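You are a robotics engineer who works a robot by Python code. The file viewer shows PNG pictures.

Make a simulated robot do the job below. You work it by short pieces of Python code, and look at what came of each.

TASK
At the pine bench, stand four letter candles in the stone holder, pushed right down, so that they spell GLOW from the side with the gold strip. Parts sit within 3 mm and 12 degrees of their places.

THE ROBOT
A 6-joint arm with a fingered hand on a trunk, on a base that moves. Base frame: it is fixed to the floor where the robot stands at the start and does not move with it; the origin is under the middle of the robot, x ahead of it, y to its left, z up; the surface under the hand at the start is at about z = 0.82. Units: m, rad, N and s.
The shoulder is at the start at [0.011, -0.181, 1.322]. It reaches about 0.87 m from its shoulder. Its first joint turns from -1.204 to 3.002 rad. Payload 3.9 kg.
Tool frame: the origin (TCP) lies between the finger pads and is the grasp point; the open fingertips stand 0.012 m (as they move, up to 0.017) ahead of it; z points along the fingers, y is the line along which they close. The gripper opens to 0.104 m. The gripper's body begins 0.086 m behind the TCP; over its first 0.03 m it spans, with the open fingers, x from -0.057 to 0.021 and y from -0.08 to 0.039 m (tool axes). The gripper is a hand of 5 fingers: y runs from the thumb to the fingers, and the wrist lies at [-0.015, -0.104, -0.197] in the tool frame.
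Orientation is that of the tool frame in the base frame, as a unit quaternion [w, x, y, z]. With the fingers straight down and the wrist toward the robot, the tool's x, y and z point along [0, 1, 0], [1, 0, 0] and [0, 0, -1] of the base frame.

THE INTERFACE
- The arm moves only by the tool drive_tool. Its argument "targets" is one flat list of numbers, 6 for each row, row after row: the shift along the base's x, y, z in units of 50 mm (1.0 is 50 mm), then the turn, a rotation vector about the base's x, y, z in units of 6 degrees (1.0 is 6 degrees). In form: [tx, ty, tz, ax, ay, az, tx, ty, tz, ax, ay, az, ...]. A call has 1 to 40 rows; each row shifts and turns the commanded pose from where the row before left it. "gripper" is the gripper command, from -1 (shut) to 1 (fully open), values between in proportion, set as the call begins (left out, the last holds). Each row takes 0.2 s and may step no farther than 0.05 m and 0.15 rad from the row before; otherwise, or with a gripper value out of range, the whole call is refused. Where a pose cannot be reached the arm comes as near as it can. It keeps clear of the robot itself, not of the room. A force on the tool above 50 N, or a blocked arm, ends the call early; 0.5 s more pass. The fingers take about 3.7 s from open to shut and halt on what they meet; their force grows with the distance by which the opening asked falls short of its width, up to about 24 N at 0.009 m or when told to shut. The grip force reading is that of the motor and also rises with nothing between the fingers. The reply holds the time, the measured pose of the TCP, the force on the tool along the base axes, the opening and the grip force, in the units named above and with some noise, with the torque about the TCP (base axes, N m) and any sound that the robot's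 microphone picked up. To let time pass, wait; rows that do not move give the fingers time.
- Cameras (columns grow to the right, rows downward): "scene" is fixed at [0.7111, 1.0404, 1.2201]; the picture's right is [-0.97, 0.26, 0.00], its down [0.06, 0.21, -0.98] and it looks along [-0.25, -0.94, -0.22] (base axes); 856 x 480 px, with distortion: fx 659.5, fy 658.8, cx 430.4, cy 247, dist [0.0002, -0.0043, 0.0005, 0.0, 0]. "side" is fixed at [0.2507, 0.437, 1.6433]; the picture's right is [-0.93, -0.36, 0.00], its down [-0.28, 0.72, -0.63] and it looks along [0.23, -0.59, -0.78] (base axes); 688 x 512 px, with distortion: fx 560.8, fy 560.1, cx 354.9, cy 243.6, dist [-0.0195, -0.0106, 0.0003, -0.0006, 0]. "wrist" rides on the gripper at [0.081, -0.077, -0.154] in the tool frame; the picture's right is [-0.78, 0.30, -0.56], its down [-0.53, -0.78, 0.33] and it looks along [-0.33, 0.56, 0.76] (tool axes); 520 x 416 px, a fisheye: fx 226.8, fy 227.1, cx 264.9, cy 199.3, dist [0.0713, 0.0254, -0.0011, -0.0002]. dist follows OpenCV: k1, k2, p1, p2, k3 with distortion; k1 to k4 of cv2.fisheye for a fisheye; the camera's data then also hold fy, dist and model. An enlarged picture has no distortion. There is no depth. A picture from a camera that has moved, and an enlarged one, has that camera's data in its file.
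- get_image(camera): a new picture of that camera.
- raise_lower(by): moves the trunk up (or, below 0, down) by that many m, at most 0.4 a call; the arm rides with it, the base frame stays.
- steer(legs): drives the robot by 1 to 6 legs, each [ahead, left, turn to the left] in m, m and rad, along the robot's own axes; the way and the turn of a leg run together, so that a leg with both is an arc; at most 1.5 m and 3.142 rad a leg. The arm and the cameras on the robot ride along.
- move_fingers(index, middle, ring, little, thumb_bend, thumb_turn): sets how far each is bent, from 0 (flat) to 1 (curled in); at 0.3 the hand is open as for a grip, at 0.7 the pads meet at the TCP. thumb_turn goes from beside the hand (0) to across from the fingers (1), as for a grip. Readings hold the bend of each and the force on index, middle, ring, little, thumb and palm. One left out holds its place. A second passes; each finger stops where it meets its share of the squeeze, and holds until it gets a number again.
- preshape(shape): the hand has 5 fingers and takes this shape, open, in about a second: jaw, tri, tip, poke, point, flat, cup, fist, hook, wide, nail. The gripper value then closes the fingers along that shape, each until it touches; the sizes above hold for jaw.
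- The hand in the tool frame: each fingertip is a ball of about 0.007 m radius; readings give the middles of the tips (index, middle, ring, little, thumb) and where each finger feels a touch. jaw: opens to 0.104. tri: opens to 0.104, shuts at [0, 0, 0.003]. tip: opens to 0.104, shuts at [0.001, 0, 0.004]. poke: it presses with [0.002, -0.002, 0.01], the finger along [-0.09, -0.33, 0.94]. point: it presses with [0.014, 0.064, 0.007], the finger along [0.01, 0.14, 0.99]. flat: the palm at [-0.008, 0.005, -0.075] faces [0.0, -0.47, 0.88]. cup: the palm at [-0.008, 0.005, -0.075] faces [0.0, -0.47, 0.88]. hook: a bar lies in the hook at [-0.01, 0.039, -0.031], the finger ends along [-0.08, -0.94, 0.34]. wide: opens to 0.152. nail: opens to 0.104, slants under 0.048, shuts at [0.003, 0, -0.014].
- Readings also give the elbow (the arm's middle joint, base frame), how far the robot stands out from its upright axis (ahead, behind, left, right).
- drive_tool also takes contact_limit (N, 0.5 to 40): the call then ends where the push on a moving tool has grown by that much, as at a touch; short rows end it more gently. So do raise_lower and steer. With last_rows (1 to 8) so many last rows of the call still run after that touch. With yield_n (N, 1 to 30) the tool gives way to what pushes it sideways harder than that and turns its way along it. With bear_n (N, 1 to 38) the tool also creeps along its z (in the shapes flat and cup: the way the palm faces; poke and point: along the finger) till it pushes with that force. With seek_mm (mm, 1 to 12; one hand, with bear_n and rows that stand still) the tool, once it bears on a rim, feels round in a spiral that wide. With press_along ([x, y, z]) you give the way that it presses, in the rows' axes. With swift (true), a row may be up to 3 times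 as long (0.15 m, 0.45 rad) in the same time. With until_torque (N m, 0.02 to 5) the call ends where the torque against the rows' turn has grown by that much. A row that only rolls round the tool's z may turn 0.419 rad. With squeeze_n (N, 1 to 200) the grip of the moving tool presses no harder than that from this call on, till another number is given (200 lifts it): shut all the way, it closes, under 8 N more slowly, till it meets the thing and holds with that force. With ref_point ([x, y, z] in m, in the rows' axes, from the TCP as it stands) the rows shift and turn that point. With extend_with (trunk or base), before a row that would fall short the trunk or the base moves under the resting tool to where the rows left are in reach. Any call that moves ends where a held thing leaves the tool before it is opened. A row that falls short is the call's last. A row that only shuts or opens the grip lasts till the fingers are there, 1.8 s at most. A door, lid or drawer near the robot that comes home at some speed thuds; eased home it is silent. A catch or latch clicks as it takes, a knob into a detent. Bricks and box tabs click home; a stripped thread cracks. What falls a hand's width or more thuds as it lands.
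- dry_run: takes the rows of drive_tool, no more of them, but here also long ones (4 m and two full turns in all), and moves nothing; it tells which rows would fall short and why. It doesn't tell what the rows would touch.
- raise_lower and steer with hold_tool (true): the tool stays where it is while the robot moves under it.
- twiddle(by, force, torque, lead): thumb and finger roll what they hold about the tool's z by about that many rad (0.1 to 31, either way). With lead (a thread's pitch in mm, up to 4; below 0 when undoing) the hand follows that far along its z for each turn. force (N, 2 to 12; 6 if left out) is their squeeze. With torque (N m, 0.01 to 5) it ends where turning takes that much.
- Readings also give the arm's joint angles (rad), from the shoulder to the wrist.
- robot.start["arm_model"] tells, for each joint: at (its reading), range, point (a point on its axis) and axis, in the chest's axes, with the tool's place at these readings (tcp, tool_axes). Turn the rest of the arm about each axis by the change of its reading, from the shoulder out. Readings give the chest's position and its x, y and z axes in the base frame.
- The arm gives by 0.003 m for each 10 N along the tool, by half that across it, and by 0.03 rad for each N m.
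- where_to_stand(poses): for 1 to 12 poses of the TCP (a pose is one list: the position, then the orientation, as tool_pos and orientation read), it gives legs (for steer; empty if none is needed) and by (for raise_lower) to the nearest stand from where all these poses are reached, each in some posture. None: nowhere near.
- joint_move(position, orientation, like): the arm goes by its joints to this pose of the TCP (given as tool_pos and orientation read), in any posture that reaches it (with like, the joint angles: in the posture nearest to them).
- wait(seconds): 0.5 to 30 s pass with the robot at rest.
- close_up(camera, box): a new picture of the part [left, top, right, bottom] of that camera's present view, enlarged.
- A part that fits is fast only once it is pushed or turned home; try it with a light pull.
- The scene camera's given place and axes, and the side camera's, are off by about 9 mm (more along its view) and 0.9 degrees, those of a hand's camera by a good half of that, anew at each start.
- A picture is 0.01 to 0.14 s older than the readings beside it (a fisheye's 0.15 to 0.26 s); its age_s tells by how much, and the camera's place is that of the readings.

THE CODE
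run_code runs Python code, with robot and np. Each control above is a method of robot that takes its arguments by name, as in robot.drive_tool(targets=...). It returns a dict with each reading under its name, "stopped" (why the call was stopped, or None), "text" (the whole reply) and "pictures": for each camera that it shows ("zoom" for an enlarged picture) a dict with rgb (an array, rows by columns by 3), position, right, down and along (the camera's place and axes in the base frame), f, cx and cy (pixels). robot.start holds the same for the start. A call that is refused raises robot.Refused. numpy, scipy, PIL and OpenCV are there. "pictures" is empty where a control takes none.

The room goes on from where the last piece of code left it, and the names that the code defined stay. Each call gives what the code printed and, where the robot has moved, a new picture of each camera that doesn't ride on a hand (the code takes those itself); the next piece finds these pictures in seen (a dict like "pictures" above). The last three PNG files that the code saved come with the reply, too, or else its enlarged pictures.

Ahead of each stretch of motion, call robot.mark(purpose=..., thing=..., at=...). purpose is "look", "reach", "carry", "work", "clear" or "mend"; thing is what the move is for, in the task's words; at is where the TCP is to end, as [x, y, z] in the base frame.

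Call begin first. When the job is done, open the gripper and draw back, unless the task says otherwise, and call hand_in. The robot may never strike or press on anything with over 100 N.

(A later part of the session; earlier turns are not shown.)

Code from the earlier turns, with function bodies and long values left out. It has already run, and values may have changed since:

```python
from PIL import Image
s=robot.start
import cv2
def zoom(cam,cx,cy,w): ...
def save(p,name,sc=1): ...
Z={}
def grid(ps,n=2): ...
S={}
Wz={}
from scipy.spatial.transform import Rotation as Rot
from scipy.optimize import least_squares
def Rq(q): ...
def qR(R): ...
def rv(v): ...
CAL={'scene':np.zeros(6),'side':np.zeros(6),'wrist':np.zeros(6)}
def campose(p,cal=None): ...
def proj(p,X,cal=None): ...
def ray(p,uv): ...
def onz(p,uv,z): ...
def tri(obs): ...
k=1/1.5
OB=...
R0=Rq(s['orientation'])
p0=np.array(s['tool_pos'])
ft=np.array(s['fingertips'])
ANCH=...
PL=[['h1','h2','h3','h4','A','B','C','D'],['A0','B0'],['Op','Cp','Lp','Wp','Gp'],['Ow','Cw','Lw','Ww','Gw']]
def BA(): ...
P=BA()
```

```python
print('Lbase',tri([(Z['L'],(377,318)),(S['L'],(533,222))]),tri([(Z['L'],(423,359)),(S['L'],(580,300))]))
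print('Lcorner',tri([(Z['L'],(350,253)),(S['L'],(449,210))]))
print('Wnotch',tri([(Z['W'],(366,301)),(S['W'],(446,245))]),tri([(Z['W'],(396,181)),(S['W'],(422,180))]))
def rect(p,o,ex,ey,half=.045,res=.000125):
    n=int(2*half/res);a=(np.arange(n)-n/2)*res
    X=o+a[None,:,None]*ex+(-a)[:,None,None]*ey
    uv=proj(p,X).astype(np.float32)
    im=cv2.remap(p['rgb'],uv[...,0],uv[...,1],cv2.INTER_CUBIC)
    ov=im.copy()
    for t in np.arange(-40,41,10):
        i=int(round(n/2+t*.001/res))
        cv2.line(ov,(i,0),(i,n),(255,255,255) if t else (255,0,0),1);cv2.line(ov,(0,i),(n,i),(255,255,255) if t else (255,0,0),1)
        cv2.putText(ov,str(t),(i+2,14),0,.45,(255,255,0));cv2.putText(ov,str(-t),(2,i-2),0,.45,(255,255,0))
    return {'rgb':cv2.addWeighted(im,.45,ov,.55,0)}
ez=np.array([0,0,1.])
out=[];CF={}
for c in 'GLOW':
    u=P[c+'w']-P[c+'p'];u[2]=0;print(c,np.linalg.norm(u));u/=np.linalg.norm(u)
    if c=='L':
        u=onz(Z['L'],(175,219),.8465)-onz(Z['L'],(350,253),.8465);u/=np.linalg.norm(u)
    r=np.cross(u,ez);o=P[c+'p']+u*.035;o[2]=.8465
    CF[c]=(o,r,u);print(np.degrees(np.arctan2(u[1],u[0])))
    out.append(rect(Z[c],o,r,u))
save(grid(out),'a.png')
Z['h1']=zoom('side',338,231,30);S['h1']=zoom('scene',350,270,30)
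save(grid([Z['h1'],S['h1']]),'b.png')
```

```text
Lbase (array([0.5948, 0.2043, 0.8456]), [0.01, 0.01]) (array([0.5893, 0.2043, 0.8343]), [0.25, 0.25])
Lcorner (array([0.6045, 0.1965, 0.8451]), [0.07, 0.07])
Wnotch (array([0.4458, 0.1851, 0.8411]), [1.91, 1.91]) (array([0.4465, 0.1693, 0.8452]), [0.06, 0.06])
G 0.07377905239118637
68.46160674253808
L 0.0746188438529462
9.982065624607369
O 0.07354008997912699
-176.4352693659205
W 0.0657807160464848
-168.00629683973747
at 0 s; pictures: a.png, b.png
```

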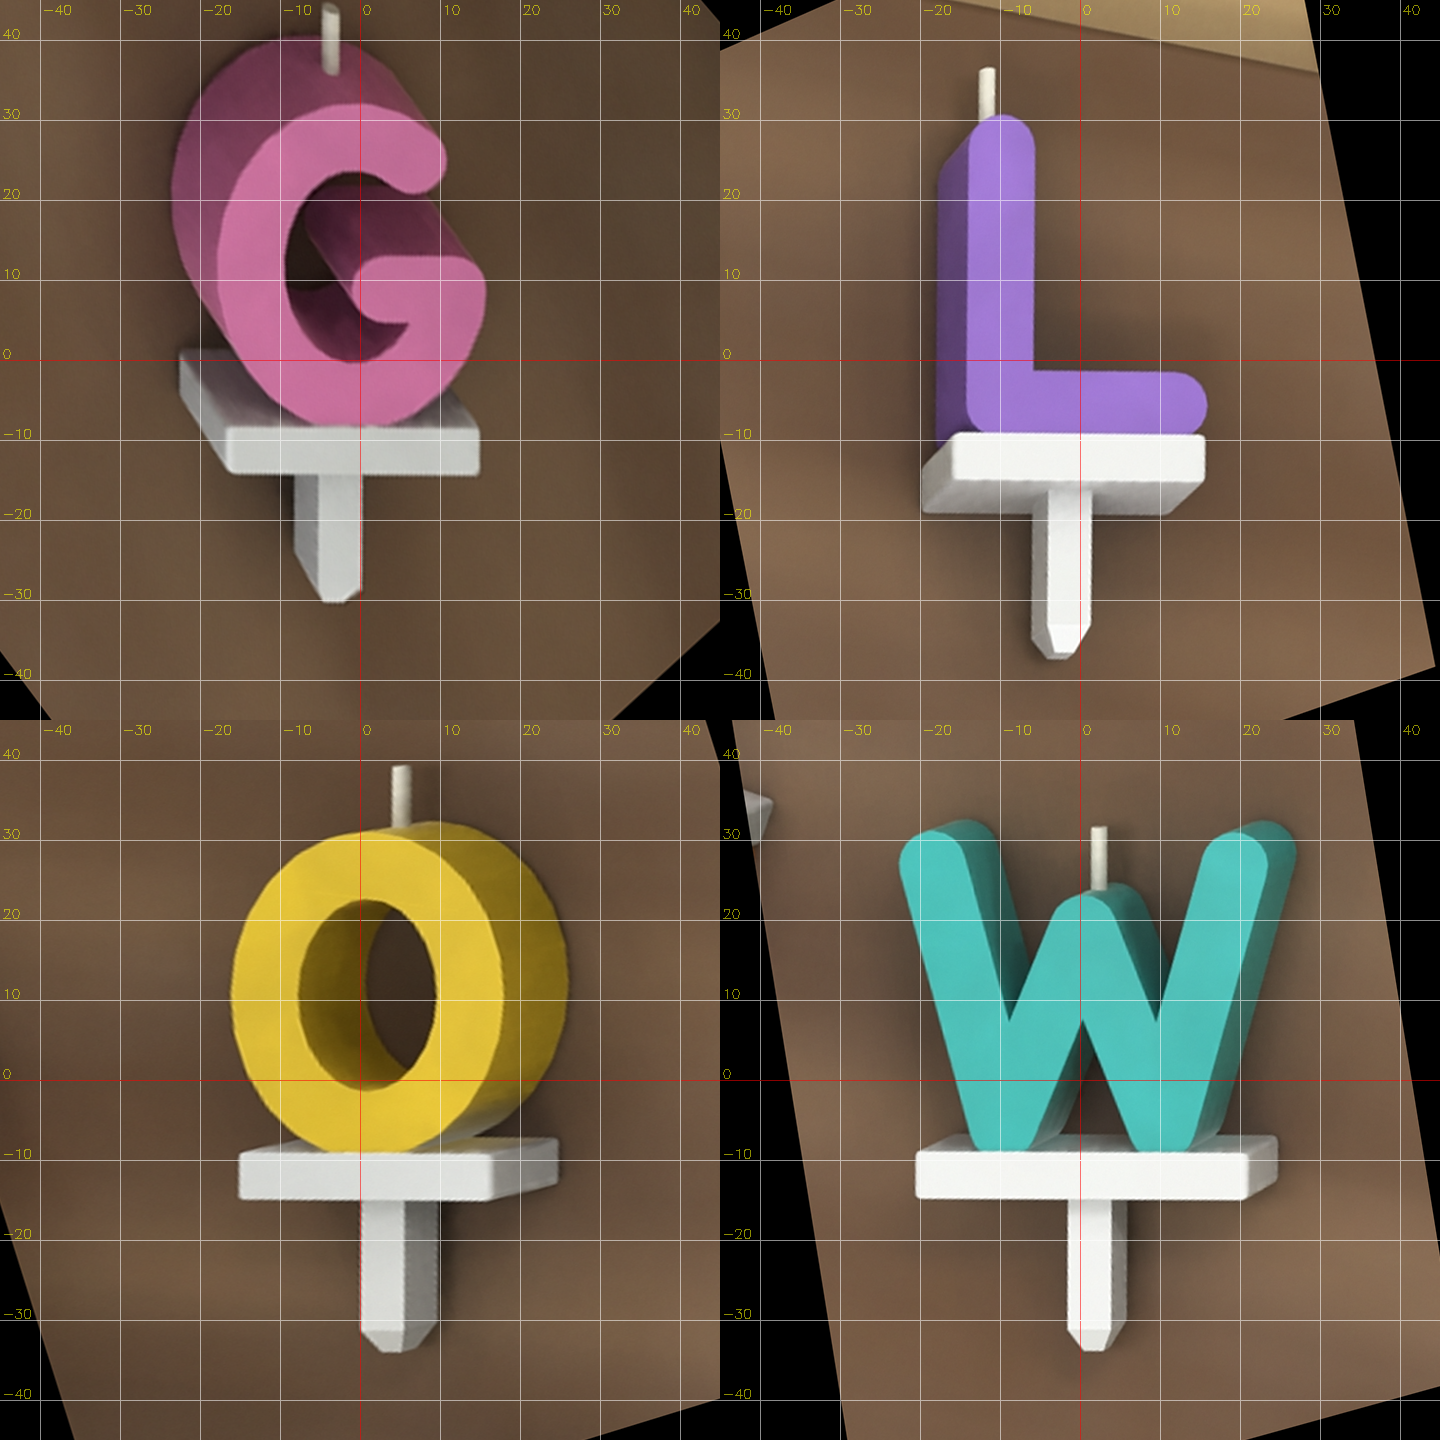

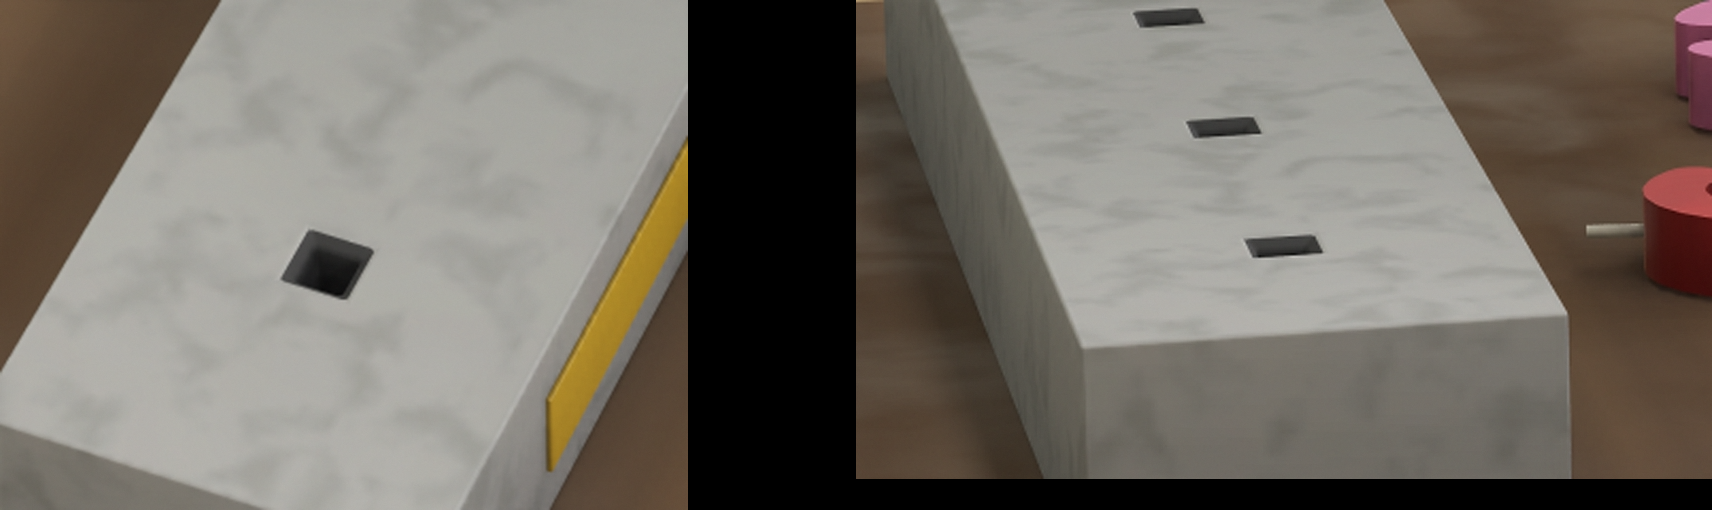

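```python
AM=s['arm_model'];qa=np.array(AM['at']);RG=np.array(AM['range']);PT=np.array(AM['point']);AX=np.array(AM['axis'])
JI=[0,1,3,4,5,6]
def chest(st): return np.array(st['chest position']),np.array(st['chest axes']).T
def rod(a,t):
    K=np.array([[0,-a[2],a[1]],[a[2],0,-a[0]],[-a[1],a[0],0]]);return np.eye(3)+np.sin(t)*K+(1-np.cos(t))*K@K
AXn=[a/np.linalg.norm(a) if a.any() else a for a in AX]
TA=np.array(AM['tool_axes']).T;U,_,V=np.linalg.svd(TA);TA=U@V
def fk(q,ch,full=False):
    R=ch[1].copy();t=ch[0].copy();pts=[];ax=[]
    for j in JI:
        pts.append(R@PT[j]+t);ax.append(R@AXn[j])
        Rj=rod(AXn[j],q[j]-qa[j]);t=t+R@(PT[j]-Rj@PT[j]);R=R@Rj
    p=R@np.array(AM['tcp'])+t;Rt=R@TA
    return (p,Rt,np.array(pts),np.array(ax)) if full else (p,Rt)
ch0=chest(s);q0=np.array(s['joint angles']);print(fk(q0,ch0,True))
def ik(p,R,q,ch,lim=True,it=60):
    q=q.copy()
    for i in range(it):
        pp,RR,pts,ax=fk(q,ch,True)
        e=np.r_[p-pp,.25*Rot.from_matrix(R@RR.T).as_rotvec()]
        if np.linalg.norm(e)<1e-4: break
        J=np.r_[np.cross(ax,pp-pts).T,.25*ax.T]
        d=J.T@np.linalg.solve(J@J.T+1e-4*np.eye(6),e);m=np.abs(d).max()
        q[JI]+=d*min(1,.4/m)
        if lim:q=np.clip(q,RG[:,0],RG[:,1])
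    return q,np.linalg.norm(e)
rng=np.random.default_rng(0)
def allik(p,R,ch,n=14):
    sol=[]
    for i in range(n):
        q=rng.uniform(RG[:,0],RG[:,1]);q[0]=rng.uniform(0,1.5);q[1]=rng.uniform(0,1);q[3]=rng.uniform(.5,2)
        q,e=ik(p,R,q,ch,it=40)
        if e<5e-4 and not any(np.abs(q-x).max()<.1 for x in sol): sol.append(q)
    return sol
def marg(q): return np.minimum(q-RG[:,0],RG[:,1]-q)[JI].min()
# candle frames: columns r,u,n ; origin = peg root
CAN={}
for c,(dr,du) in zip('GLOW',[(-.6,-14.7),(0,-14.8),(.3,-14.8),(.1,-14.8)]):
    o,r,u=CF[c];o=o+r*dr*.001+u*du*.001;o[2]=.840
    CAN[c]=(o,np.array([r,u,ez]).T);print(c,o)
rh=P['h4']-P['h1'];rh[2]=0;rh/=np.linalg.norm(rh);RH=np.array([rh,ez,np.cross(rh,ez)]).T
HOLE=dict(zip('GLOW',[P['h%d'%i] for i in (1,2,3,4)]))
GP={'G':np.array([0,.0215,.002]),'L':np.array([-.010,.024,.002]),'O':np.array([0,.026,.002]),'W':np.array([0,.016,.002])}
def Rg(opt,a):
    a=np.radians(a);y=np.array([1.,0,0])*(1 if opt=='A' else -1);z=np.array([0,-np.sin(a),-np.cos(a)])
    return np.array([np.cross(y,z),y,z]).T
for c in 'GOLW':
  for opt in 'AB':
    for a in (25,45):
        o,Rc=CAN[c]
        print(c,opt,a,'pick',[np.round(q[JI],2).tolist() for q in allik(o+Rc@GP[c],Rc@Rg(opt,a),ch0)],'place',[np.round(q[JI],2).tolist() for q in allik(HOLE[c]+RH@GP[c],RH@Rg(opt,a),ch0)])
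```

```text
(array([ 0.4631, -0.2087,  1.0786]), array([[ 0.0004,  1.    ,  0.0013],
       [ 1.    , -0.0004, -0.0031],
       [-0.0031,  0.0013, -1.    ]]), array([[ 0.0122, -0.111 ,  1.3212],
       [ 0.0122, -0.1807,  1.3212],
       [ 0.161 , -0.3417,  1.0715],
       [ 0.2434, -0.3316,  1.1298],
       [ 0.3583, -0.2231,  1.2758],
       [ 0.3915, -0.2232,  1.2319]]), array([[ 0.    , -1.    ,  0.    ],
       [-0.9071, -0.    , -0.4209],
       [-0.2048, -0.8737,  0.4413],
       [ 0.6151,  0.2359,  0.7524],
       [-0.1913,  0.9703, -0.1479],
       [ 0.6028, -0.0028, -0.7979]]))
G [ 0.4179 -0.3592  0.84  ]
L [0.5916 0.1889 0.84  ]
O [ 0.4363 -0.1739  0.84  ]
W [0.4666 0.1832 0.84  ]
G A 25 pick [[0.04, 0.01, 1.64, -0.6, -1.2, 0.32]] place [[-0.0, -0.3, 1.3, -1.66, -0.76, 2.89], [-0.04, -0.27, 1.73, 1.92, 0.8, -0.81]]
G A 45 pick [[0.09, -0.09, 1.4, -1.04, -1.18, 0.36]] place [[0.1, -0.38, 1.39, -1.28, -0.99, 2.25], [0.07, -0.24, 1.78, 2.2, 1.14, -1.26]]
G B 25 pick [[0.87, 0.07, 0.38, -0.11, -2.0, -2.7]] place [[-0.02, 0.18, 1.81, 1.03, -0.83, -2.19], [0.01, 0.27, 1.4, -1.64, 0.72, 0.43]]
G B 45 pick [] place [[0.15, 0.34, 1.42, -1.98, 1.0, 1.01], [0.13, 0.15, 1.79, 0.82, -1.19, -1.81]]
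O A 25 pick [[-0.02, 0.21, 1.91, 0.87, -1.46, -1.64], [0.01, 0.42, 1.55, -2.01, 1.26, 1.23]] place [[-0.04, 0.11, 1.78, 2.3, 0.89, -0.81], [-0.02, -0.05, 1.4, -1.32, -0.71, 2.76]]
O A 45 pick [[-0.21, 0.26, 1.99, 0.97, -1.08, -1.92], [-0.18, 0.42, 1.6, -1.79, 0.91, 0.84]] place [[0.09, -0.12, 1.51, -0.93, -1.01, 2.11], [0.07, 0.15, 1.81, 2.57, 1.23, -1.22]]
O B 25 pick [[-0.15, -0.23, 1.99, 2.32, 1.34, -1.59]] place [[-0.02, 0.55, 1.69, 1.49, -0.73, -2.32], [0.02, 0.5, 1.25, -1.28, 0.79, 0.25]]
O B 45 pick [[-0.31, -0.23, 2.0, 2.25, 0.94, -1.26]] place [[0.13, 0.51, 1.68, 1.21, -1.08, -1.87], [0.17, 0.57, 1.25, -1.66, 1.02, 0.82]]
L A 25 pick [] place [[-0.04, -0.11, 1.77, 2.09, 0.84, -0.84], [-0.01, -0.2, 1.36, -1.51, -0.74, 2.82]]
L A 45 pick [] place [[0.07, -0.08, 1.81, 2.35, 1.19, -1.27], [0.09, -0.28, 1.46, -1.13, -1.0, 2.17]]
L B 25 pick [] place [[0.01, 0.38, 1.35, -1.49, 0.74, 0.36], [-0.02, 0.34, 1.78, 1.2, -0.79, -2.21]]
L B 45 pick [] place [[0.12, 0.31, 1.77, 0.98, -1.14, -1.81], [0.15, 0.44, 1.37, -1.84, 1.0, 0.95]]
W A 25 pick [] place [[-0.02, 0.09, 1.36, -1.21, -0.67, 2.81], [-0.04, 0.28, 1.72, 2.41, 0.86, -0.73]]
W A 45 pick [] place [[0.07, 0.33, 1.74, 2.71, 1.19, -1.15], [0.08, 0.04, 1.49, -0.79, -0.99, 2.13]]
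W B 25 pick [] place [[0.07, 0.57, 1.09, -1.13, 0.88, 0.11], [0.02, 0.68, 1.52, 1.77, -0.76, -2.52]]
W B 45 pick [] place [[0.2, 0.63, 1.08, -1.52, 1.06, 0.65], [0.15, 0.63, 1.53, 1.4, -1.06, -2.02]]
at 0 s; pictures: none, as the robot has not moved
```

```python
def pz(cam,uv,z):
    p=dict(s['pictures'][cam]);p['cam']=cam
    K=np.array([[p['f'],0,p['cx']],[0,p['fy'],p['cy']],[0,0,1]])
    n=cv2.undistortPoints(np.array([[uv]],float),K,p['dist'])[0,0]
    return onz(p,(n[0]*p['f']+p['cx'],n[1]*p['f']+p['cy']),z)
print('table',pz('scene',(570,403),.824),pz('scene',(97,462),.824),pz('scene',(365,195),.824),pz('side',(365,511),.824),pz('side',(515,105),.824))
print('T',pz('side',(361,294),.84),'M',pz('side',(316,385),.84))
def chat(dx,dy,h,dz):
    Rz=rv([0,0,h]);return Rz@ch0[0]+np.array([dx,dy,dz]),Rz@ch0[1]
def best(p,R,ch):
    b=None
    for sd in ([0,.3,0,1.7,1,-1.2,-1.6],[0,.3,0,1.5,-2,1.2,1.2],[0,0,0,1.5,-1,-1,2],[0,0,0,1.8,2.3,1.1,-1.2],[0,0,0,1.5,-.8,-1.2,.3],[.6,.3,0,1,-2.5,1.6,-1]):
        q,e=ik(p,R,np.array(sd,float),ch,it=25)
        if e<5e-4 and (b is None or marg(q)>marg(b)): b=q
    return b
import time;t=time.time()
for dz in (0,-.1):
 for dy,h in ((0,0),(.1,0),(.2,0),(.3,0),(.4,0),(.1,-.3),(.2,-.3),(.3,-.3),(.3,-.6),(.6,0),(.6,-.5),(0,.3)):
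    ch=chat(0,dy,h,dz);line=''
    for c,opt,a in (('G','A',40),('O','A',40),('W','A',40),('L','A',25),('L','B',30),('L','B',40)):
        o,Rc=CAN[c]
        q1=best(o+Rc@GP[c],Rc@Rg(opt,a),ch);q2=best(HOLE[c]+RH@GP[c],RH@Rg(opt,a),ch)
        line+=' | %s%s%d %s %s'%(c,opt,a,'----' if q1 is None else '%.2f'%marg(q1),'----' if q2 is None else '%.2f'%marg(q2))
    print(dz,dy,h,line)
print(time.time()-t)
```

```text
table [0.3301 0.3588 0.824 ] [0.8785 0.3462 0.824 ] [ 0.3002 -1.2671  0.824 ] [0.3148 0.2436 0.824 ] [ 0.297  -0.7196  0.824 ]
T [ 0.4421 -0.0758  0.84  ] M [0.4467 0.1056 0.84  ]
0 0 0  | GA40 0.33 0.16 | OA40 0.83 0.34 | WA40 ---- 0.45 | LA25 ---- 0.29 | LB30 ---- 0.80 | LB40 ---- 0.84
0 0.1 0  | GA40 0.58 0.39 | OA40 1.00 0.56 | WA40 0.16 0.69 | LA25 ---- 0.49 | LB30 ---- 0.97 | LB40 ---- 1.00
0 0.2 0  | GA40 0.81 0.51 | OA40 0.94 0.74 | WA40 0.42 0.71 | LA25 ---- 0.29 | LB30 ---- 0.82 | LB40 ---- 0.81
0 0.3 0  | GA40 0.97 0.74 | OA40 0.71 0.75 | WA40 0.67 0.78 | LA25 ---- 0.15 | LB30 ---- 0.11 | LB40 ---- 0.32
0 0.4 0  | GA40 0.34 0.74 | OA40 ---- 0.64 | WA40 0.84 ---- | LA25 ---- 0.06 | LB30 ---- ---- | LB40 ---- ----
0 0.1 -0.3  | GA40 0.29 0.17 | OA40 0.70 0.26 | WA40 ---- 0.38 | LA25 ---- 0.31 | LB30 ---- 0.66 | LB40 ---- 0.66
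0 0.2 -0.3  | GA40 0.48 0.24 | OA40 0.64 0.46 | WA40 0.14 0.56 | LA25 ---- 0.31 | LB30 ---- 0.47 | LB40 ---- 0.57
0 0.3 -0.3  | GA40 0.62 0.43 | OA40 0.50 0.62 | WA40 0.37 0.30 | LA25 ---- 0.15 | LB30 ---- ---- | LB40 ---- ----
0 0.3 -0.6  | GA40 ---- 0.18 | OA40 ---- ---- | WA40 0.11 ---- | LA25 ---- 0.10 | LB30 ---- ---- | LB40 ---- ----
0 0.6 0  | GA40 ---- ---- | OA40 ---- ---- | WA40 0.61 ---- | LA25 ---- ---- | LB30 ---- ---- | LB40 ---- ----
0 0.6 -0.5  | GA40 ---- ---- | OA40 ---- ---- | WA40 ---- ---- | LA25 ---- ---- | LB30 ---- ---- | LB40 ---- ----
0 0 0.3  | GA40 0.60 0.50 | OA40 0.63 0.53 | WA40 0.19 0.43 | LA25 ---- 0.60 | LB30 ---- 0.79 | LB40 ---- 0.84
-0.1 0 0  | GA40 0.30 0.09 | OA40 0.64 0.24 | WA40 ---- 0.44 | LA25 ---- 0.28 | LB30 ---- 0.87 | LB40 ---- 0.89
-0.1 0.1 0  | GA40 0.60 0.29 | OA40 0.81 0.58 | WA40 0.10 0.77 | LA25 ---- 0.38 | LB30 ---- 1.06 | LB40 ---- 1.01
-0.1 0.2 0  | GA40 0.70 0.53 | OA40 0.91 0.83 | WA40 0.43 0.85 | LA25 ---- 0.60 | LB30 ---- 1.03 | LB40 ---- 0.93
-0.1 0.3 0  | GA40 0.90 0.83 | OA40 0.80 0.86 | WA40 0.70 0.91 | LA25 ---- 0.46 | LB30 ---- 0.66 | LB40 ---- 0.67
-0.1 0.4 0  | GA40 0.96 0.86 | OA40 0.49 1.03 | WA40 0.78 0.76 | LA25 ---- 0.37 | LB30 ---- ---- | LB40 ---- ----
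-0.1 0.1 -0.3  | GA40 0.25 0.11 | OA40 0.58 0.20 | WA40 ---- 0.35 | LA25 ---- 0.31 | LB30 ---- 0.72 | LB40 ---- 0.69
-0.1 0.2 -0.3  | GA40 0.49 0.16 | OA40 0.55 0.45 | WA40 0.08 0.58 | LA25 ---- 0.32 | LB30 ---- 0.73 | LB40 ---- 0.64
-0.1 0.3 -0.3  | GA40 0.67 0.42 | OA40 0.44 0.65 | WA40 0.37 0.73 | LA25 ---- 0.55 | LB30 ---- 0.39 | LB40 ---- 0.50
-0.1 0.3 -0.6  | GA40 0.35 0.10 | OA40 0.40 0.32 | WA40 0.05 0.31 | LA25 ---- 0.23 | LB30 ---- ---- | LB40 ---- ----
-0.1 0.6 0  | GA40 ---- 0.48 | OA40 ---- ---- | WA40 0.74 ---- | LA25 ---- ---- | LB30 ---- ---- | LB40 ---- ----
-0.1 0.6 -0.5  | GA40 ---- ---- | OA40 ---- ---- | WA40 0.36 ---- | LA25 ---- ---- | LB30 ---- ---- | LB40 ---- ----
-0.1 0 0.3  | GA40 0.33 0.32 | OA40 0.27 0.53 | WA40 0.12 0.53 | LA25 ---- 0.39 | LB30 ---- 0.58 | LB40 ---- 0.61
5.57810378074646
at 0 s; pictures: none, as the robot has not moved
```

```python
t=time.time();resu=[]
for dz in (-.05,-.12,-.2):
 for h in (.5,.7,.9,1.1,1.3,1.5):
  for dy in (0,.08,.16,.24,.32):
    ch=chat(0,dy,h,dz);m={}
    for c,opt,a in (('L','A',20),('L','B',30),('G','A',35),('O','A',35),('W','A',35)):
        o,Rc=CAN[c]
        q1=best(o+Rc@GP[c],Rc@Rg(opt,a),ch);q2=best(HOLE[c]+RH@GP[c],RH@Rg(opt,a),ch)
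        m[c+opt]=(-1 if q1 is None else round(float(marg(q1)),2),-1 if q2 is None else round(float(marg(q2)),2))
        if c+opt=='LB' and m['LA'][0]<0 and m['LB'][0]<0: break
    else: print(dz,h,dy,m)
print(time.time()-t)
```

```text
-0.05 0.5 0.24 {'LA': (0.15, 0.22), 'LB': (-1, -1), 'GA': (-1, 0.15), 'OA': (-1, -1), 'WA': (0.66, -1)}
-0.05 0.5 0.32 {'LA': (0.15, -1), 'LB': (-1, 0.13), 'GA': (-1, -1), 'OA': (-1, -1), 'WA': (0.38, -1)}
-0.05 0.7 0.16 {'LA': (0.1, 0.07), 'LB': (-1, -1), 'GA': (-1, -1), 'OA': (-1, -1), 'WA': (0.55, -1)}
-0.05 0.7 0.24 {'LA': (0.02, -1), 'LB': (-1, -1), 'GA': (-1, -1), 'OA': (-1, -1), 'WA': (0.22, -1)}
-0.05 1.1 0.08 {'LA': (-1, -1), 'LB': (0.31, -1), 'GA': (-1, -1), 'OA': (-1, -1), 'WA': (0.3, -1)}
-0.05 1.1 0.16 {'LA': (-1, -1), 'LB': (0.33, -1), 'GA': (-1, -1), 'OA': (-1, -1), 'WA': (-1, -1)}
-0.05 1.1 0.24 {'LA': (-1, -1), 'LB': (0.34, -1), 'GA': (-1, -1), 'OA': (-1, -1), 'WA': (-1, -1)}
-0.05 1.1 0.32 {'LA': (0.14, -1), 'LB': (0.23, -1), 'GA': (-1, -1), 'OA': (-1, -1), 'WA': (-1, -1)}
-0.05 1.3 0 {'LA': (0.0, -1), 'LB': (0.42, -1), 'GA': (-1, -1), 'OA': (-1, -1), 'WA': (0.34, -1)}
-0.05 1.3 0.08 {'LA': (-1, -1), 'LB': (0.52, -1), 'GA': (-1, -1), 'OA': (-1, -1), 'WA': (-1, -1)}
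-0.05 1.3 0.16 {'LA': (-1, -1), 'LB': (0.56, -1), 'GA': (-1, -1), 'OA': (-1, -1), 'WA': (-1, -1)}
-0.05 1.3 0.24 {'LA': (0.4, -1), 'LB': (0.35, -1), 'GA': (-1, -1), 'OA': (-1, -1), 'WA': (-1, -1)}
-0.05 1.3 0.32 {'LA': (-1, -1), 'LB': (0.3, -1), 'GA': (-1, -1), 'OA': (-1, -1), 'WA': (-1, -1)}
-0.05 1.5 0 {'LA': (-1, -1), 'LB': (0.63, -1), 'GA': (-1, -1), 'OA': (-1, -1), 'WA': (-1, -1)}
-0.05 1.5 0.08 {'LA': (0.07, -1), 'LB': (0.48, -1), 'GA': (-1, -1), 'OA': (-1, -1), 'WA': (-1, -1)}
-0.05 1.5 0.16 {'LA': (-1, -1), 'LB': (0.37, -1), 'GA': (-1, -1), 'OA': (-1, -1), 'WA': (-1, -1)}
-0.05 1.5 0.24 {'LA': (-1, -1), 'LB': (0.33, -1), 'GA': (-1, -1), 'OA': (-1, -1), 'WA': (-1, -1)}
-0.12 0.5 0.24 {'LA': (0.01, -1), 'LB': (-1, -1), 'GA': (-1, -1), 'OA': (-1, -1), 'WA': (0.49, -1)}
-0.12 0.7 0.24 {'LA': (-1, -1), 'LB': (0.04, -1), 'GA': (-1, -1), 'OA': (-1, -1), 'WA': (-1, -1)}
-0.12 0.9 0.08 {'LA': (-1, -1), 'LB': (0.15, -1), 'GA': (-1, -1), 'OA': (-1, -1), 'WA': (0.08, -1)}
-0.12 0.9 0.16 {'LA': (-1, -1), 'LB': (0.17, -1), 'GA': (-1, -1), 'OA': (-1, -1), 'WA': (-1, -1)}
-0.12 0.9 0.24 {'LA': (-1, -1), 'LB': (0.12, -1), 'GA': (-1, -1), 'OA': (-1, -1), 'WA': (-1, -1)}
-0.12 0.9 0.32 {'LA': (-1, -1), 'LB': (0.1, -1), 'GA': (-1, -1), 'OA': (-1, -1), 'WA': (-1, -1)}
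-0.12 1.1 0 {'LA': (-1, -1), 'LB': (0.24, -1), 'GA': (-1, -1), 'OA': (-1, -1), 'WA': (0.13, -1)}
-0.12 1.1 0.08 {'LA': (-1, -1), 'LB': (0.29, -1), 'GA': (-1, -1), 'OA': (-1, -1), 'WA': (-1, -1)}
-0.12 1.1 0.16 {'LA': (-1, -1), 'LB': (0.39, -1), 'GA': (-1, -1), 'OA': (-1, -1), 'WA': (-1, -1)}
-0.12 1.1 0.24 {'LA': (-1, -1), 'LB': (0.46, -1), 'GA': (-1, -1), 'OA': (-1, -1), 'WA': (-1, -1)}
-0.12 1.1 0.32 {'LA': (-1, -1), 'LB': (0.37, -1), 'GA': (-1, -1), 'OA': (-1, -1), 'WA': (-1, -1)}
-0.12 1.3 0 {'LA': (-1, -1), 'LB': (0.47, -1), 'GA': (-1, -1), 'OA': (-1, -1), 'WA': (-1, -1)}
-0.12 1.3 0.08 {'LA': (-1, -1), 'LB': (0.52, -1), 'GA': (-1, -1), 'OA': (-1, -1), 'WA': (-1, -1)}
-0.12 1.5 0 {'LA': (-1, -1), 'LB': (0.63, -1), 'GA': (-1, -1), 'OA': (-1, -1), 'WA': (-1, -1)}
-0.12 1.5 0.08 {'LA': (0.11, -1), 'LB': (-1, -1), 'GA': (-1, -1), 'OA': (-1, -1), 'WA': (-1, -1)}
-0.2 0.5 0.16 {'LA': (0.0, -1), 'LB': (-1, -1), 'GA': (-1, -1), 'OA': (-1, -1), 'WA': (0.34, -1)}
-0.2 0.7 0.16 {'LA': (-1, -1), 'LB': (0.07, -1), 'GA': (-1, -1), 'OA': (-1, -1), 'WA': (-1, -1)}
-0.2 0.9 0 {'LA': (-1, -1), 'LB': (0.11, -1), 'GA': (-1, -1), 'OA': (-1, -1), 'WA': (0.28, -1)}
-0.2 0.9 0.08 {'LA': (-1, -1), 'LB': (0.1, -1), 'GA': (-1, -1), 'OA': (-1, -1), 'WA': (-1, -1)}
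-0.2 0.9 0.16 {'LA': (-1, -1), 'LB': (0.05, -1), 'GA': (-1, -1), 'OA': (-1, -1), 'WA': (-1, -1)}
-0.2 0.9 0.24 {'LA': (-1, -1), 'LB': (0.09, -1), 'GA': (-1, -1), 'OA': (-1, -1), 'WA': (-1, -1)}
-0.2 0.9 0.32 {'LA': (-1, -1), 'LB': (0.11, -1), 'GA': (-1, -1), 'OA': (-1, -1), 'WA': (-1, -1)}
-0.2 1.1 0 {'LA': (-1, -1), 'LB': (0.19, -1), 'GA': (-1, -1), 'OA': (-1, -1), 'WA': (-1, -1)}
-0.2 1.1 0.08 {'LA': (-1, -1), 'LB': (0.27, -1), 'GA': (-1, -1), 'OA': (-1, -1), 'WA': (-1, -1)}
-0.2 1.1 0.16 {'LA': (-1, -1), 'LB': (0.45, -1), 'GA': (-1, -1), 'OA': (-1, -1), 'WA': (-1, -1)}
-0.2 1.3 0 {'LA': (-1, -1), 'LB': (0.5, -1), 'GA': (-1, -1), 'OA': (-1, -1), 'WA': (-1, -1)}
15.15550708770752
at 0 s; pictures: none, as the robot has not moved
```

```python
def pose(p,R): return [float(x) for x in p]+qR(R)
for c in 'GOWL':
  for a in (25,35):
    o,Rc=CAN[c]
    pk=[pose(o+Rc@GP[c]+ez*d,Rc@Rg('A',a)) for d in (0,.06)];pl=[pose(HOLE[c]+RH@GP[c]+ez*d,RH@Rg('A',a)) for d in (0,.06)]
    print(c,a,'pick',robot.where_to_stand(poses=pk)['text'],'| place',robot.where_to_stand(poses=pl)['text'],'| both',robot.where_to_stand(poses=pk+pl)['text'])
o,Rc=CAN['L']
for a in (25,32):
 for dz in (0,-.06):
  for h in (0,.2,.4,.6):
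   for dy in (.3,.4,.5,.6):
    ch=chat(0,dy,h,dz)
    q,e=ik(o+Rc@GP['L'],Rc@Rg('A',a),np.array([.5,0,0,.9,-.8,-1.5,1]),ch)
    if e<5e-4: print(a,dz,h,dy,np.round(q[JI],2),round(marg(q),2))
```

```text
G 25 pick legs: []
by: 0.0 | place legs: [[0.0, 0.075, 0.0]]
by: -0.1 | both legs: [[0.0, 0.075, 0.0]]
by: -0.1
G 35 pick legs: []
by: 0.0 | place legs: [[0.0, 0.075, 0.0]]
by: 0.0 | both legs: [[0.0, 0.075, 0.0]]
by: 0.0
O 25 pick legs: []
by: 0.0 | place legs: []
by: 0.0 | both legs: []
by: 0.0
O 35 pick legs: []
by: 0.0 | place legs: []
by: 0.0 | both legs: []
by: 0.0
W 25 pick legs: [[0.0, 0.15, 0.0]]
by: 0.0 | place legs: []
by: 0.0 | both legs: [[0.0, 0.075, 0.0], [0.0, 0.0, 0.262]]
by: 0.0
W 35 pick legs: [[0.0, 0.0, 0.524]]
by: 0.0 | place legs: []
by: 0.0 | both legs: [[-0.075, 0.15, 0.0]]
by: -0.1
L 25 pick legs: [[0.0, 0.15, 0.0], [0.0, 0.0, 1.047]]
by: -0.3 | place legs: [[0.0, 0.075, 0.0]]
by: 0.0 | both legs: [[0.075, 0.525, 0.0], [0.0, 0.0, -0.262]]
by: -0.2
L 35 pick legs: [[0.3, 0.675, 0.0]]
by: 0.0 | place legs: [[0.0, 0.075, 0.0]]
by: 0.0 | both legs: None
by: None
25 0 0.6 0.4 [ 0.75  0.35  0.47 -0.34 -1.73  1.57] 0.28
25 0 0.6 0.5 [ 0.65  0.51  0.53 -0.24 -1.66  1.47] 0.35
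25 -0.06 0.4 0.4 [ 0.97  0.16  0.33 -0.53 -1.75  1.52] 0.26
25 -0.06 0.4 0.5 [ 0.88  0.33  0.45 -0.47 -1.7   1.38] 0.31
25 -0.06 0.6 0.3 [ 0.84  0.21  0.57 -0.43 -1.94  1.6 ] 0.06
25 -0.06 0.6 0.4 [ 0.67  0.39  0.8  -0.32 -1.96  1.47] 0.05
25 -0.06 0.6 0.5 [ 0.56  0.57  0.85 -0.18 -1.89  1.4 ] 0.12
25 -0.06 0.6 0.6 [ 0.52  0.72  0.72 -0.07 -1.73  1.32] 0.28
32 -0.06 0.6 0.4 [ 0.83  0.37  0.49 -0.38 -1.9   1.43] 0.11
32 -0.06 0.6 0.5 [ 0.73  0.53  0.55 -0.29 -1.83  1.33] 0.18
32 -0.06 0.6 0.6 [ 0.87  0.67  0.18 -0.32 -1.54  1.26] 0.14
at 0 s; pictures: scene, side
```

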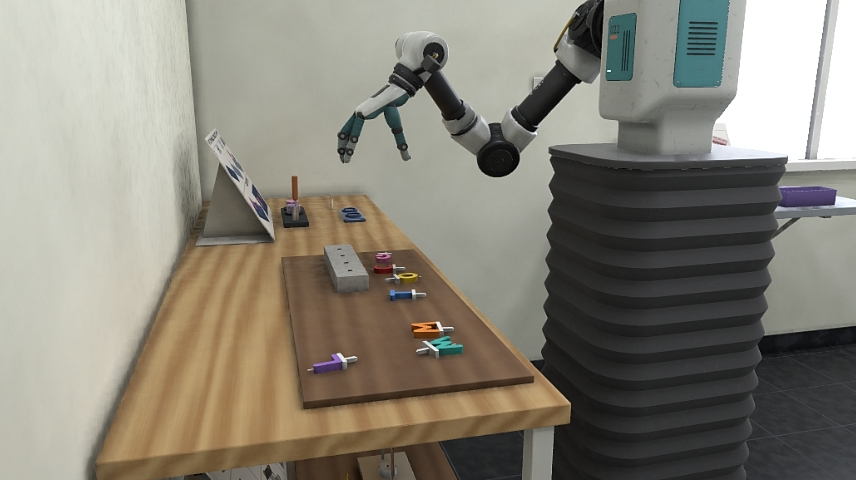

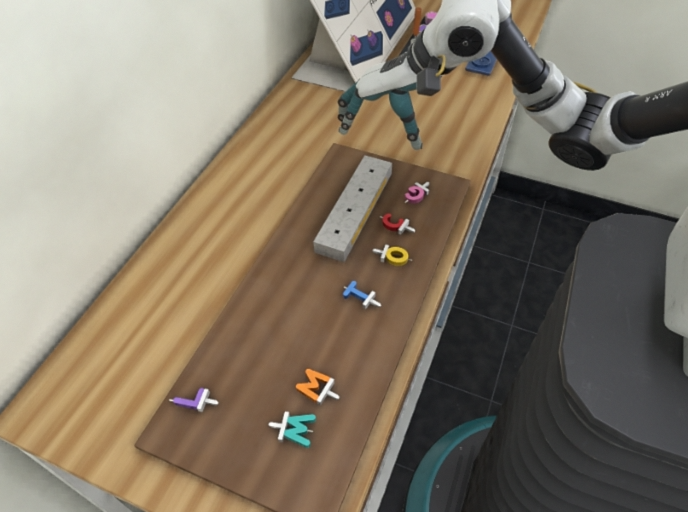

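```python
def slerp(Ra,Rb,t): return rv(Rot.from_matrix(Rb@Ra.T).as_rotvec()*t)@Ra
HANDPTS=np.array([[.081,-.077,-.154],[-.015,-.104,-.197],[-.058,.03,-.07],[-.058,-.05,-.12],[-.043,.057,-.019],[-.028,.06,0],[-.011,.059,.004]])
def sim(way,q,ch,n=12,pr=True):
    out=[]
    for (pa,Ra),(pb,Rb) in zip(way[:-1],way[1:]):
        for t in np.linspace(0,1,n+1)[1:]:
            p=pa+(pb-pa)*t;R=slerp(Ra,Rb,t);q,e=ik(p,R,q,ch);out.append(np.r_[q[JI],e,marg(q),(p+HANDPTS@R.T)[:,2].min()])
    out=np.array(out)
    if pr: print(np.round(out[n-1::max(1,n//4)],2))
    return q
ch=chat(0,.22,0,0)
for c,sd in (('G',[0,0,0,1.5,-.8,-1.2,.3]),('O',[0,.3,0,1.7,1,-1.2,-1.6]),('W',[0,0,0,1.7,.5,-1.2,-1.6])):
    o,Rc=CAN[c];a=35;p1=o+Rc@GP[c];R1=Rc@Rg('A',a);p2=HOLE[c]+RH@GP[c];R2=RH@Rg('A',a)
    q,e=ik(p1,R1,np.array(sd,float),ch);print(c,q,e,Rot.from_matrix(R2@R1.T).as_rotvec())
    sim([(p1,R1),(p1+ez*.1,R1),(p2+ez*.06,R2),(p2,R2)],q,ch)
```

```text
G [ 0.1052  0.4824  0.      1.3156 -0.3061 -0.997   0.3378] 9.755226208873137e-07 [ 0.9154 -1.3758 -0.9437]
[[ 0.09  0.62  1.62 -0.13 -1.28  0.26  0.    0.73  0.95]
 [ 0.07  0.59  1.7  -0.13 -1.25  0.72  0.    0.75  0.95]
 [ 0.04  0.51  1.74 -0.22 -1.18  1.19  0.    0.77  0.95]
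 [ 0.02  0.36  1.73 -0.41 -1.07  1.67  0.    0.76  0.94]
 [ 0.04  0.19  1.64 -0.69 -0.95  2.2   0.    0.59  0.92]
 [ 0.04  0.18  1.59 -0.72 -0.91  2.24  0.    0.58  0.91]
 [ 0.04  0.18  1.54 -0.75 -0.87  2.29  0.    0.58  0.89]
 [ 0.03  0.17  1.49 -0.78 -0.83  2.34  0.    0.58  0.88]
 [ 0.04  0.17  1.43 -0.82 -0.8   2.39  0.    0.57  0.86]]
O [-0.0871  0.8761  0.      1.5472  1.6867 -1.0758 -2.1183] 5.0043082715458625e-06 [-2.1805 -0.0453  2.1791]
[[-0.23  1.25  1.79  1.97 -0.87 -1.97  0.    0.72  0.95]
 [ 0.16  0.86  1.77  1.21 -1.63 -2.27  0.    0.38  0.92]
 [ 0.28  0.53  1.71  0.41 -1.87 -3.    0.01  0.    0.9 ]
 [ 0.16  0.42  1.68 -0.14 -1.5  -3.    0.16  0.    0.9 ]
 [-0.01  0.53  1.53 -0.43 -0.82 -3.    0.24  0.    0.93]
 [-0.01  0.51  1.47 -0.47 -0.78 -3.    0.23  0.    0.91]
 [ 0.    0.49  1.42 -0.51 -0.74 -3.    0.22  0.    0.9 ]
 [ 0.01  0.47  1.36 -0.56 -0.7  -3.    0.22  0.    0.88]
 [ 0.03  0.45  1.3  -0.61 -0.65 -3.    0.2   0.    0.87]]
W [ 0.0735 -0.2098  0.      1.7783  0.5598 -1.4653 -1.9653] 8.105080156451183e-06 [-2.1041 -0.199   2.0996]
[[ 0.15 -0.28  2.02  0.49 -1.74 -1.82  0.    0.12  0.95]
 [ 0.35 -0.06  1.86  0.35 -2.01 -2.37  0.03  0.    0.92]
 [ 0.38  0.05  1.71 -0.09 -2.01 -3.    0.05  0.    0.9 ]
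 [ 0.19  0.28  1.67 -0.28 -1.53 -3.    0.18  0.    0.9 ]
 [ 0.01  0.63  1.36 -0.37 -0.68 -3.    0.23  0.    0.92]
 [ 0.03  0.6   1.31 -0.41 -0.64 -3.    0.22  0.    0.9 ]
 [ 0.04  0.58  1.25 -0.46 -0.6  -3.    0.21  0.    0.89]
 [ 0.06  0.56  1.18 -0.52 -0.55 -3.    0.2   0.    0.87]
 [ 0.08  0.54  1.11 -0.59 -0.51 -3.    0.19  0.    0.86]]
at 0 s; pictures: none, as the robot has not moved
```

```python
RC0=np.array([[0,-1,0],[1,0,0],[0,0,1.]]).T
def Rcan(yaw,pitch): return rv([0,0,np.radians(yaw)])@rv([0,-np.radians(pitch),0])@RC0
def Rtool(yaw,tilt): return Rcan(yaw,0)@Rg('A',tilt)   # tilt a at the pick, a-90 upright
YAW={c:np.degrees(np.arctan2(CAN[c][1][1,1],CAN[c][1][0,1]))%360 for c in CAN};YH=np.degrees(np.arctan2(-RH[1,2],-RH[0,2]));print(YAW,YH)
print(np.abs(Rtool(YH,35-90)-RH@Rg('A',35)).max())
for c,sd in (('O',[0,.3,0,1.7,1,-1.2,-1.6]),('W',[0,0,0,1.7,.5,-1.2,-1.6])):
    o,Rc=CAN[c];a=35;p1=o+Rc@GP[c];R1=Rc@Rg('A',a);p2=HOLE[c]+RH@GP[c]
    q,e=ik(p1,R1,np.array(sd,float),ch)
    way=[(p1,R1)]+[(p1+ez*.08+(p2-p1-ez*.02)*t,Rtool(YAW[c]+(YH-YAW[c])*t,a-90*t)) for t in np.linspace(0,1,9)]
    sim(way,q,ch,n=1)
o,Rc=CAN['G'];pG=o+Rc@GP['G']
robot.mark(purpose='reach',thing='letter candle G',at=pG.tolist())
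r=robot.steer(legs=[[0,.23,0]]);print(r['text'])
r=robot.preshape(shape='tip');print(r['text'])
def look(cam,X,w):
    p=dict(s['pictures'][cam]);p['cam']=cam
    uv=proj(p,X);z=zoom(cam,uv[0],uv[1],w);z['cam']=cam;return z
X=np.array(r['tool_pos'])+[0,0,.04]
a1=look('scene',X,150);a2=look('side',X,220)
save(grid([a1,a2]),'a.png')
```

```text
{'G': np.float64(68.46160674253808), 'L': np.float64(9.982065624607369), 'O': np.float64(183.5647306340795), 'W': np.float64(191.99370316026253)} -1.1859034759049014
1.1102230246251565e-16
[[-0.2   1.16  1.75  1.89 -0.93 -1.98  0.    0.76  0.93]
 [-0.17  1.1   1.83  1.51 -0.89 -1.31  0.    0.68  0.93]
 [-0.05  0.98  1.8   1.24 -1.01 -0.78  0.    0.71  0.93]
 [ 0.04  0.92  1.73  1.11 -1.08 -0.34  0.    0.79  0.93]
 [ 0.05  0.91  1.67  1.04 -1.03  0.09  0.    0.84  0.93]
 [ 0.    0.92  1.67  0.91 -0.9   0.59  0.    0.85  0.93]
 [-0.07  0.87  1.68  0.6  -0.77  1.18  0.    0.83  0.93]
 [-0.06  0.71  1.65  0.11 -0.77  1.77  0.    0.86  0.93]
 [ 0.03  0.5   1.52 -0.42 -0.85  2.29  0.    0.71  0.93]]
[[ 0.12 -0.27  1.98  0.5  -1.68 -1.84  0.    0.14  0.93]
 [ 0.15 -0.17  2.    0.39 -1.63 -1.39  0.    0.23  0.93]
 [ 0.18  0.    1.97  0.4  -1.58 -0.89  0.    0.41  0.93]
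 [ 0.2   0.23  1.92  0.5  -1.5  -0.38  0.    0.51  0.93]
 [ 0.16  0.46  1.86  0.61 -1.33  0.11  0.    0.65  0.93]
 [ 0.07  0.64  1.8   0.65 -1.09  0.6   0.    0.71  0.92]
 [-0.02  0.73  1.73  0.5  -0.86  1.13  0.    0.78  0.92]
 [-0.04  0.7   1.6   0.14 -0.72  1.72  0.    0.91  0.92]
 [ 0.05  0.61  1.37 -0.35 -0.71  2.33  0.    0.67  0.92]]
t: 2.3
tool_pos: [0.4636, 0.0256, 1.0768]
orientation: [-0.001, 0.706, 0.708, 0.0]
contact_force: [0.2, 0.4, 0.1]
ft_torque: [-0.01, 0.03, -0.04]
grip_width: 0.1034
grip_force: 0.1
shape: jaw
bend: [0.3, 0.3, 0.3, 0.3, 0.3, 0.97]
finger forces: [0.0, 0.0, 0.0, 0.0, 0.0, 0.0]
fingertips: [[0.0061, 0.0584, 0.003], [-0.0108, 0.0586, 0.0034], [-0.0281, 0.0585, 0.0001], [-0.0428, 0.0569, -0.0188], [0.0001, -0.0582, 0.0018]]
joint angles: [0.44, 0.506, 0.0, 2.077, -2.634, 1.805, -2.899]
elbow: [0.163, -0.1041, 1.0703]
trunk travel left (down, up): [-0.424, 0.033]
robot x, y, heading: [0.0005, 0.2372, 0.007]
stands out: [0.539, 0.284, 0.284, 0.414]
chest position: [-0.0289, 0.2322, 1.3212]
chest axes: [[1.0, 0.0029, -0.0044], [-0.0029, 1.0, 0.0015], [0.0045, -0.0015, 1.0]]
t: 3.2
tool_pos: [0.4623, 0.0247, 1.0776]
orientation: [-0.002, 0.707, 0.707, 0.0]
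contact_force: [-0.9, 0.3, -0.3]
ft_torque: [0.0, 0.0, 0.0]
grip_width: 0.1028
grip_force: 0.1
shape: tip
bend: [0.31, 0.92, 0.93, 0.92, 0.3, 0.97]
finger forces: [0.0, 0.1, 0.0, 0.0, 0.0, 0.0]
fingertips: [[0.0006, 0.0569, 0.0031], [-0.0088, -0.004, -0.0455], [-0.0249, -0.0071, -0.0518], [-0.036, -0.0097, -0.0545], [0.0001, -0.0582, 0.0018]]
joint angles: [0.442, 0.504, 0.0, 2.075, -2.634, 1.806, -2.899]
elbow: [0.163, -0.1041, 1.0703]
trunk travel left (down, up): [-0.424, 0.033]
robot x, y, heading: [0.0005, 0.237, 0.007]
stands out: [0.529, 0.284, 0.284, 0.415]
chest position: [-0.0276, 0.2289, 1.3209]
chest axes: [[1.0, 0.0028, -0.0044], [-0.0028, 1.0, 0.0028], [0.0044, -0.0028, 1.0]]
at 3 s; pictures: scene, side, a.png
```

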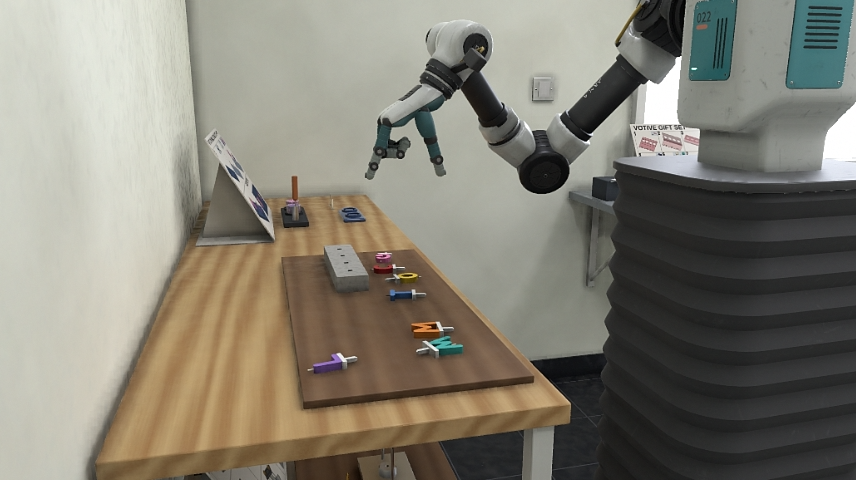

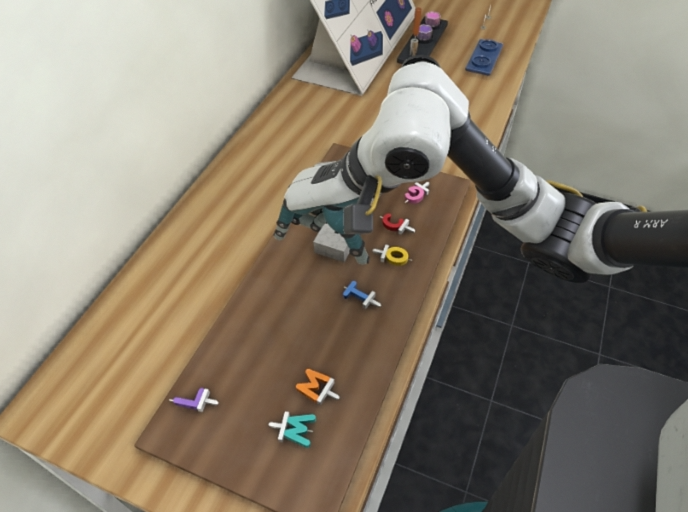

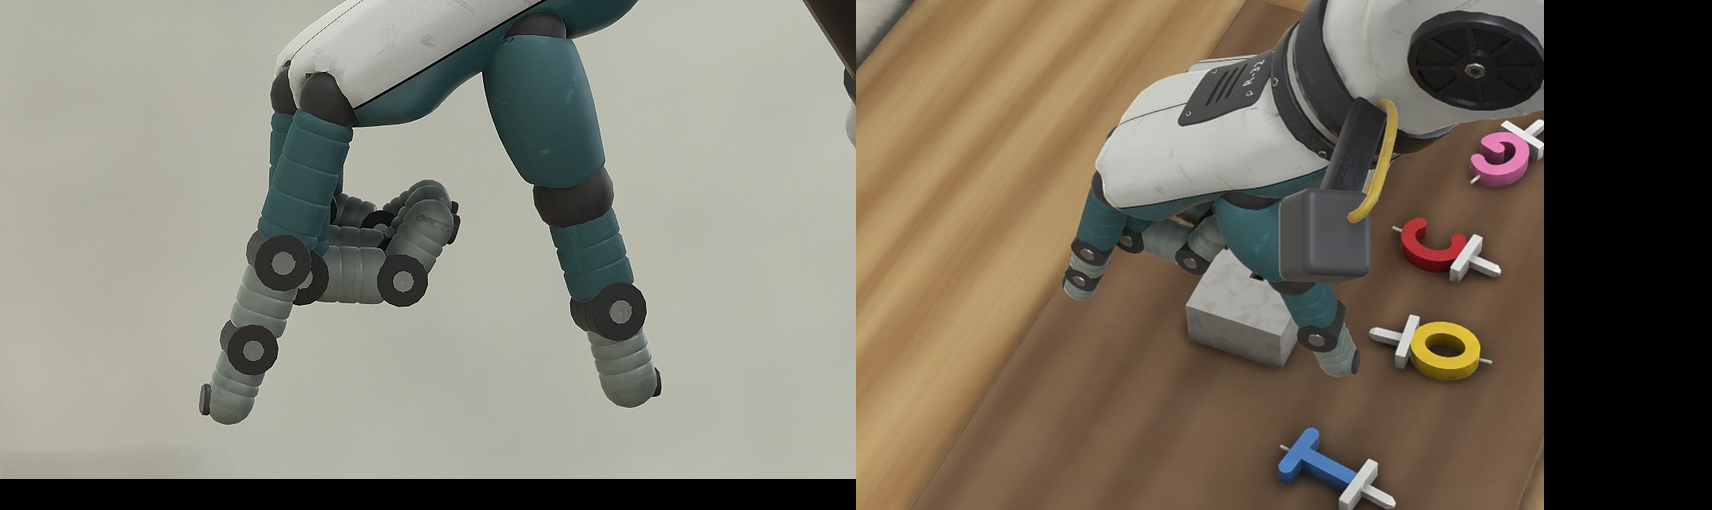

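```python
def tips(r):
    R=Rq(r['orientation']);p=np.array(r['tool_pos']);f=np.array(r['fingertips']);return p+R@f[0],p+R@f[4]
g=robot.get_image(camera='wrist');print(g['text']);print([k for k in g])
ti,tt=tips(r);print(ti,tt)
print(tri([(a1,(232,401)),(a2,(223,286))]),tri([(a1,(629,381)),(a2,(482,358))]))
ch=chest(r);R1=Rtool(YAW['G'],35);pre=pG+ez*.09
qG,e=ik(pre,R1,np.array([0,0,0,1.5,-.8,-1.2,.3]),ch);print(qG,e)
qc=np.array(r['joint angles'])
for t in np.linspace(0,1,11): 
    p,R,pts,_=fk(qc+(qG-qc)*t,ch,True);print(p,pts[4],np.linalg.norm(p-(np.array(r['tool_pos'])*(1-t)+pre*t)))
```

```text
taken
['stopped', 'text', 'taken', 'pictures']
[0.5192 0.0253 1.0743] [0.4041 0.0248 1.076 ]
(array([0.5193, 0.0266, 1.0754]), [0.74, 0.74]) (array([0.4037, 0.0236, 1.0764]), [0.11, 0.11])
[ 0.0896  0.6341  0.      1.5669 -0.1238 -1.2285  0.2714] 3.0628435486017793e-06
[0.4634 0.0259 1.0801] [0.3589 0.0105 1.2773] 0.002963386683719613
[0.4852 0.0882 1.1079] [ 0.3575 -0.0011  1.2685] 0.11271778871053101
[0.4965 0.1305 1.164 ] [ 0.3574 -0.0162  1.26  ] 0.21666974632444572
[0.5067 0.1327 1.2361] [ 0.3588 -0.0346  1.2507] 0.30179606174129925
[0.523  0.0863 1.3012] [ 0.3615 -0.0558  1.2397] 0.3577914425342425
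[ 0.5449 -0.0019  1.3341] [ 0.3651 -0.0794  1.2259] 0.3778000258612918
[ 0.5639 -0.112   1.3178] [ 0.3688 -0.1047  1.2086] 0.3594397954914891
[ 0.5676 -0.2182  1.2509] [ 0.3716 -0.131   1.1875] 0.30500538598766225
[ 0.5462 -0.2978  1.1482] [ 0.3726 -0.1573  1.1624] 0.22080813747901365
[ 0.497  -0.3382  1.0337] [ 0.3709 -0.1829  1.1338] 0.11582323638460652
[ 0.4258 -0.3392  0.932 ] [ 0.3656 -0.207   1.1022] 3.017391561950472e-06
at 3 s; pictures: none, as the robot has not moved
```

```python
try:
    r=robot.joint_move(position=pre.tolist(),orientation=qR(R1),like=qG.tolist());print(r['text'])
except robot.Refused as e: print('refused',e)
```

```text
t: 10.0
tool_pos: [0.4261, -0.339, 0.9305]
orientation: [0.168, 0.787, 0.539, -0.249]
contact_force: [-0.1, 0.3, -0.7]
ft_torque: [-0.01, 0.02, -0.05]
grip_width: 0.104
grip_force: 0.1
shape: tip
bend: [0.3, 0.93, 0.95, 0.96, 0.3, 0.97]
finger forces: [0.0, 0.0, 0.0, 0.1, 0.0, 0.1]
fingertips: [[0.0016, 0.0585, 0.0028], [-0.0088, -0.0039, -0.0475], [-0.0244, -0.0068, -0.0558], [-0.0359, -0.0079, -0.0611], [-0.0002, -0.0596, 0.0017]]
joint angles: [0.091, 0.634, 0.0, 1.576, -0.122, -1.236, 0.264]
elbow: [0.0679, -0.1465, 1.0592]
trunk travel left (down, up): [-0.424, 0.033]
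robot x, y, heading: [0.0005, 0.237, 0.007]
stands out: [0.488, 0.284, 0.284, 0.608]
chest position: [-0.0286, 0.2293, 1.3214]
chest axes: [[1.0, 0.0028, -0.0039], [-0.0028, 1.0, 0.0036], [0.0039, -0.0036, 1.0]]
at 10 s; pictures: scene, side
```

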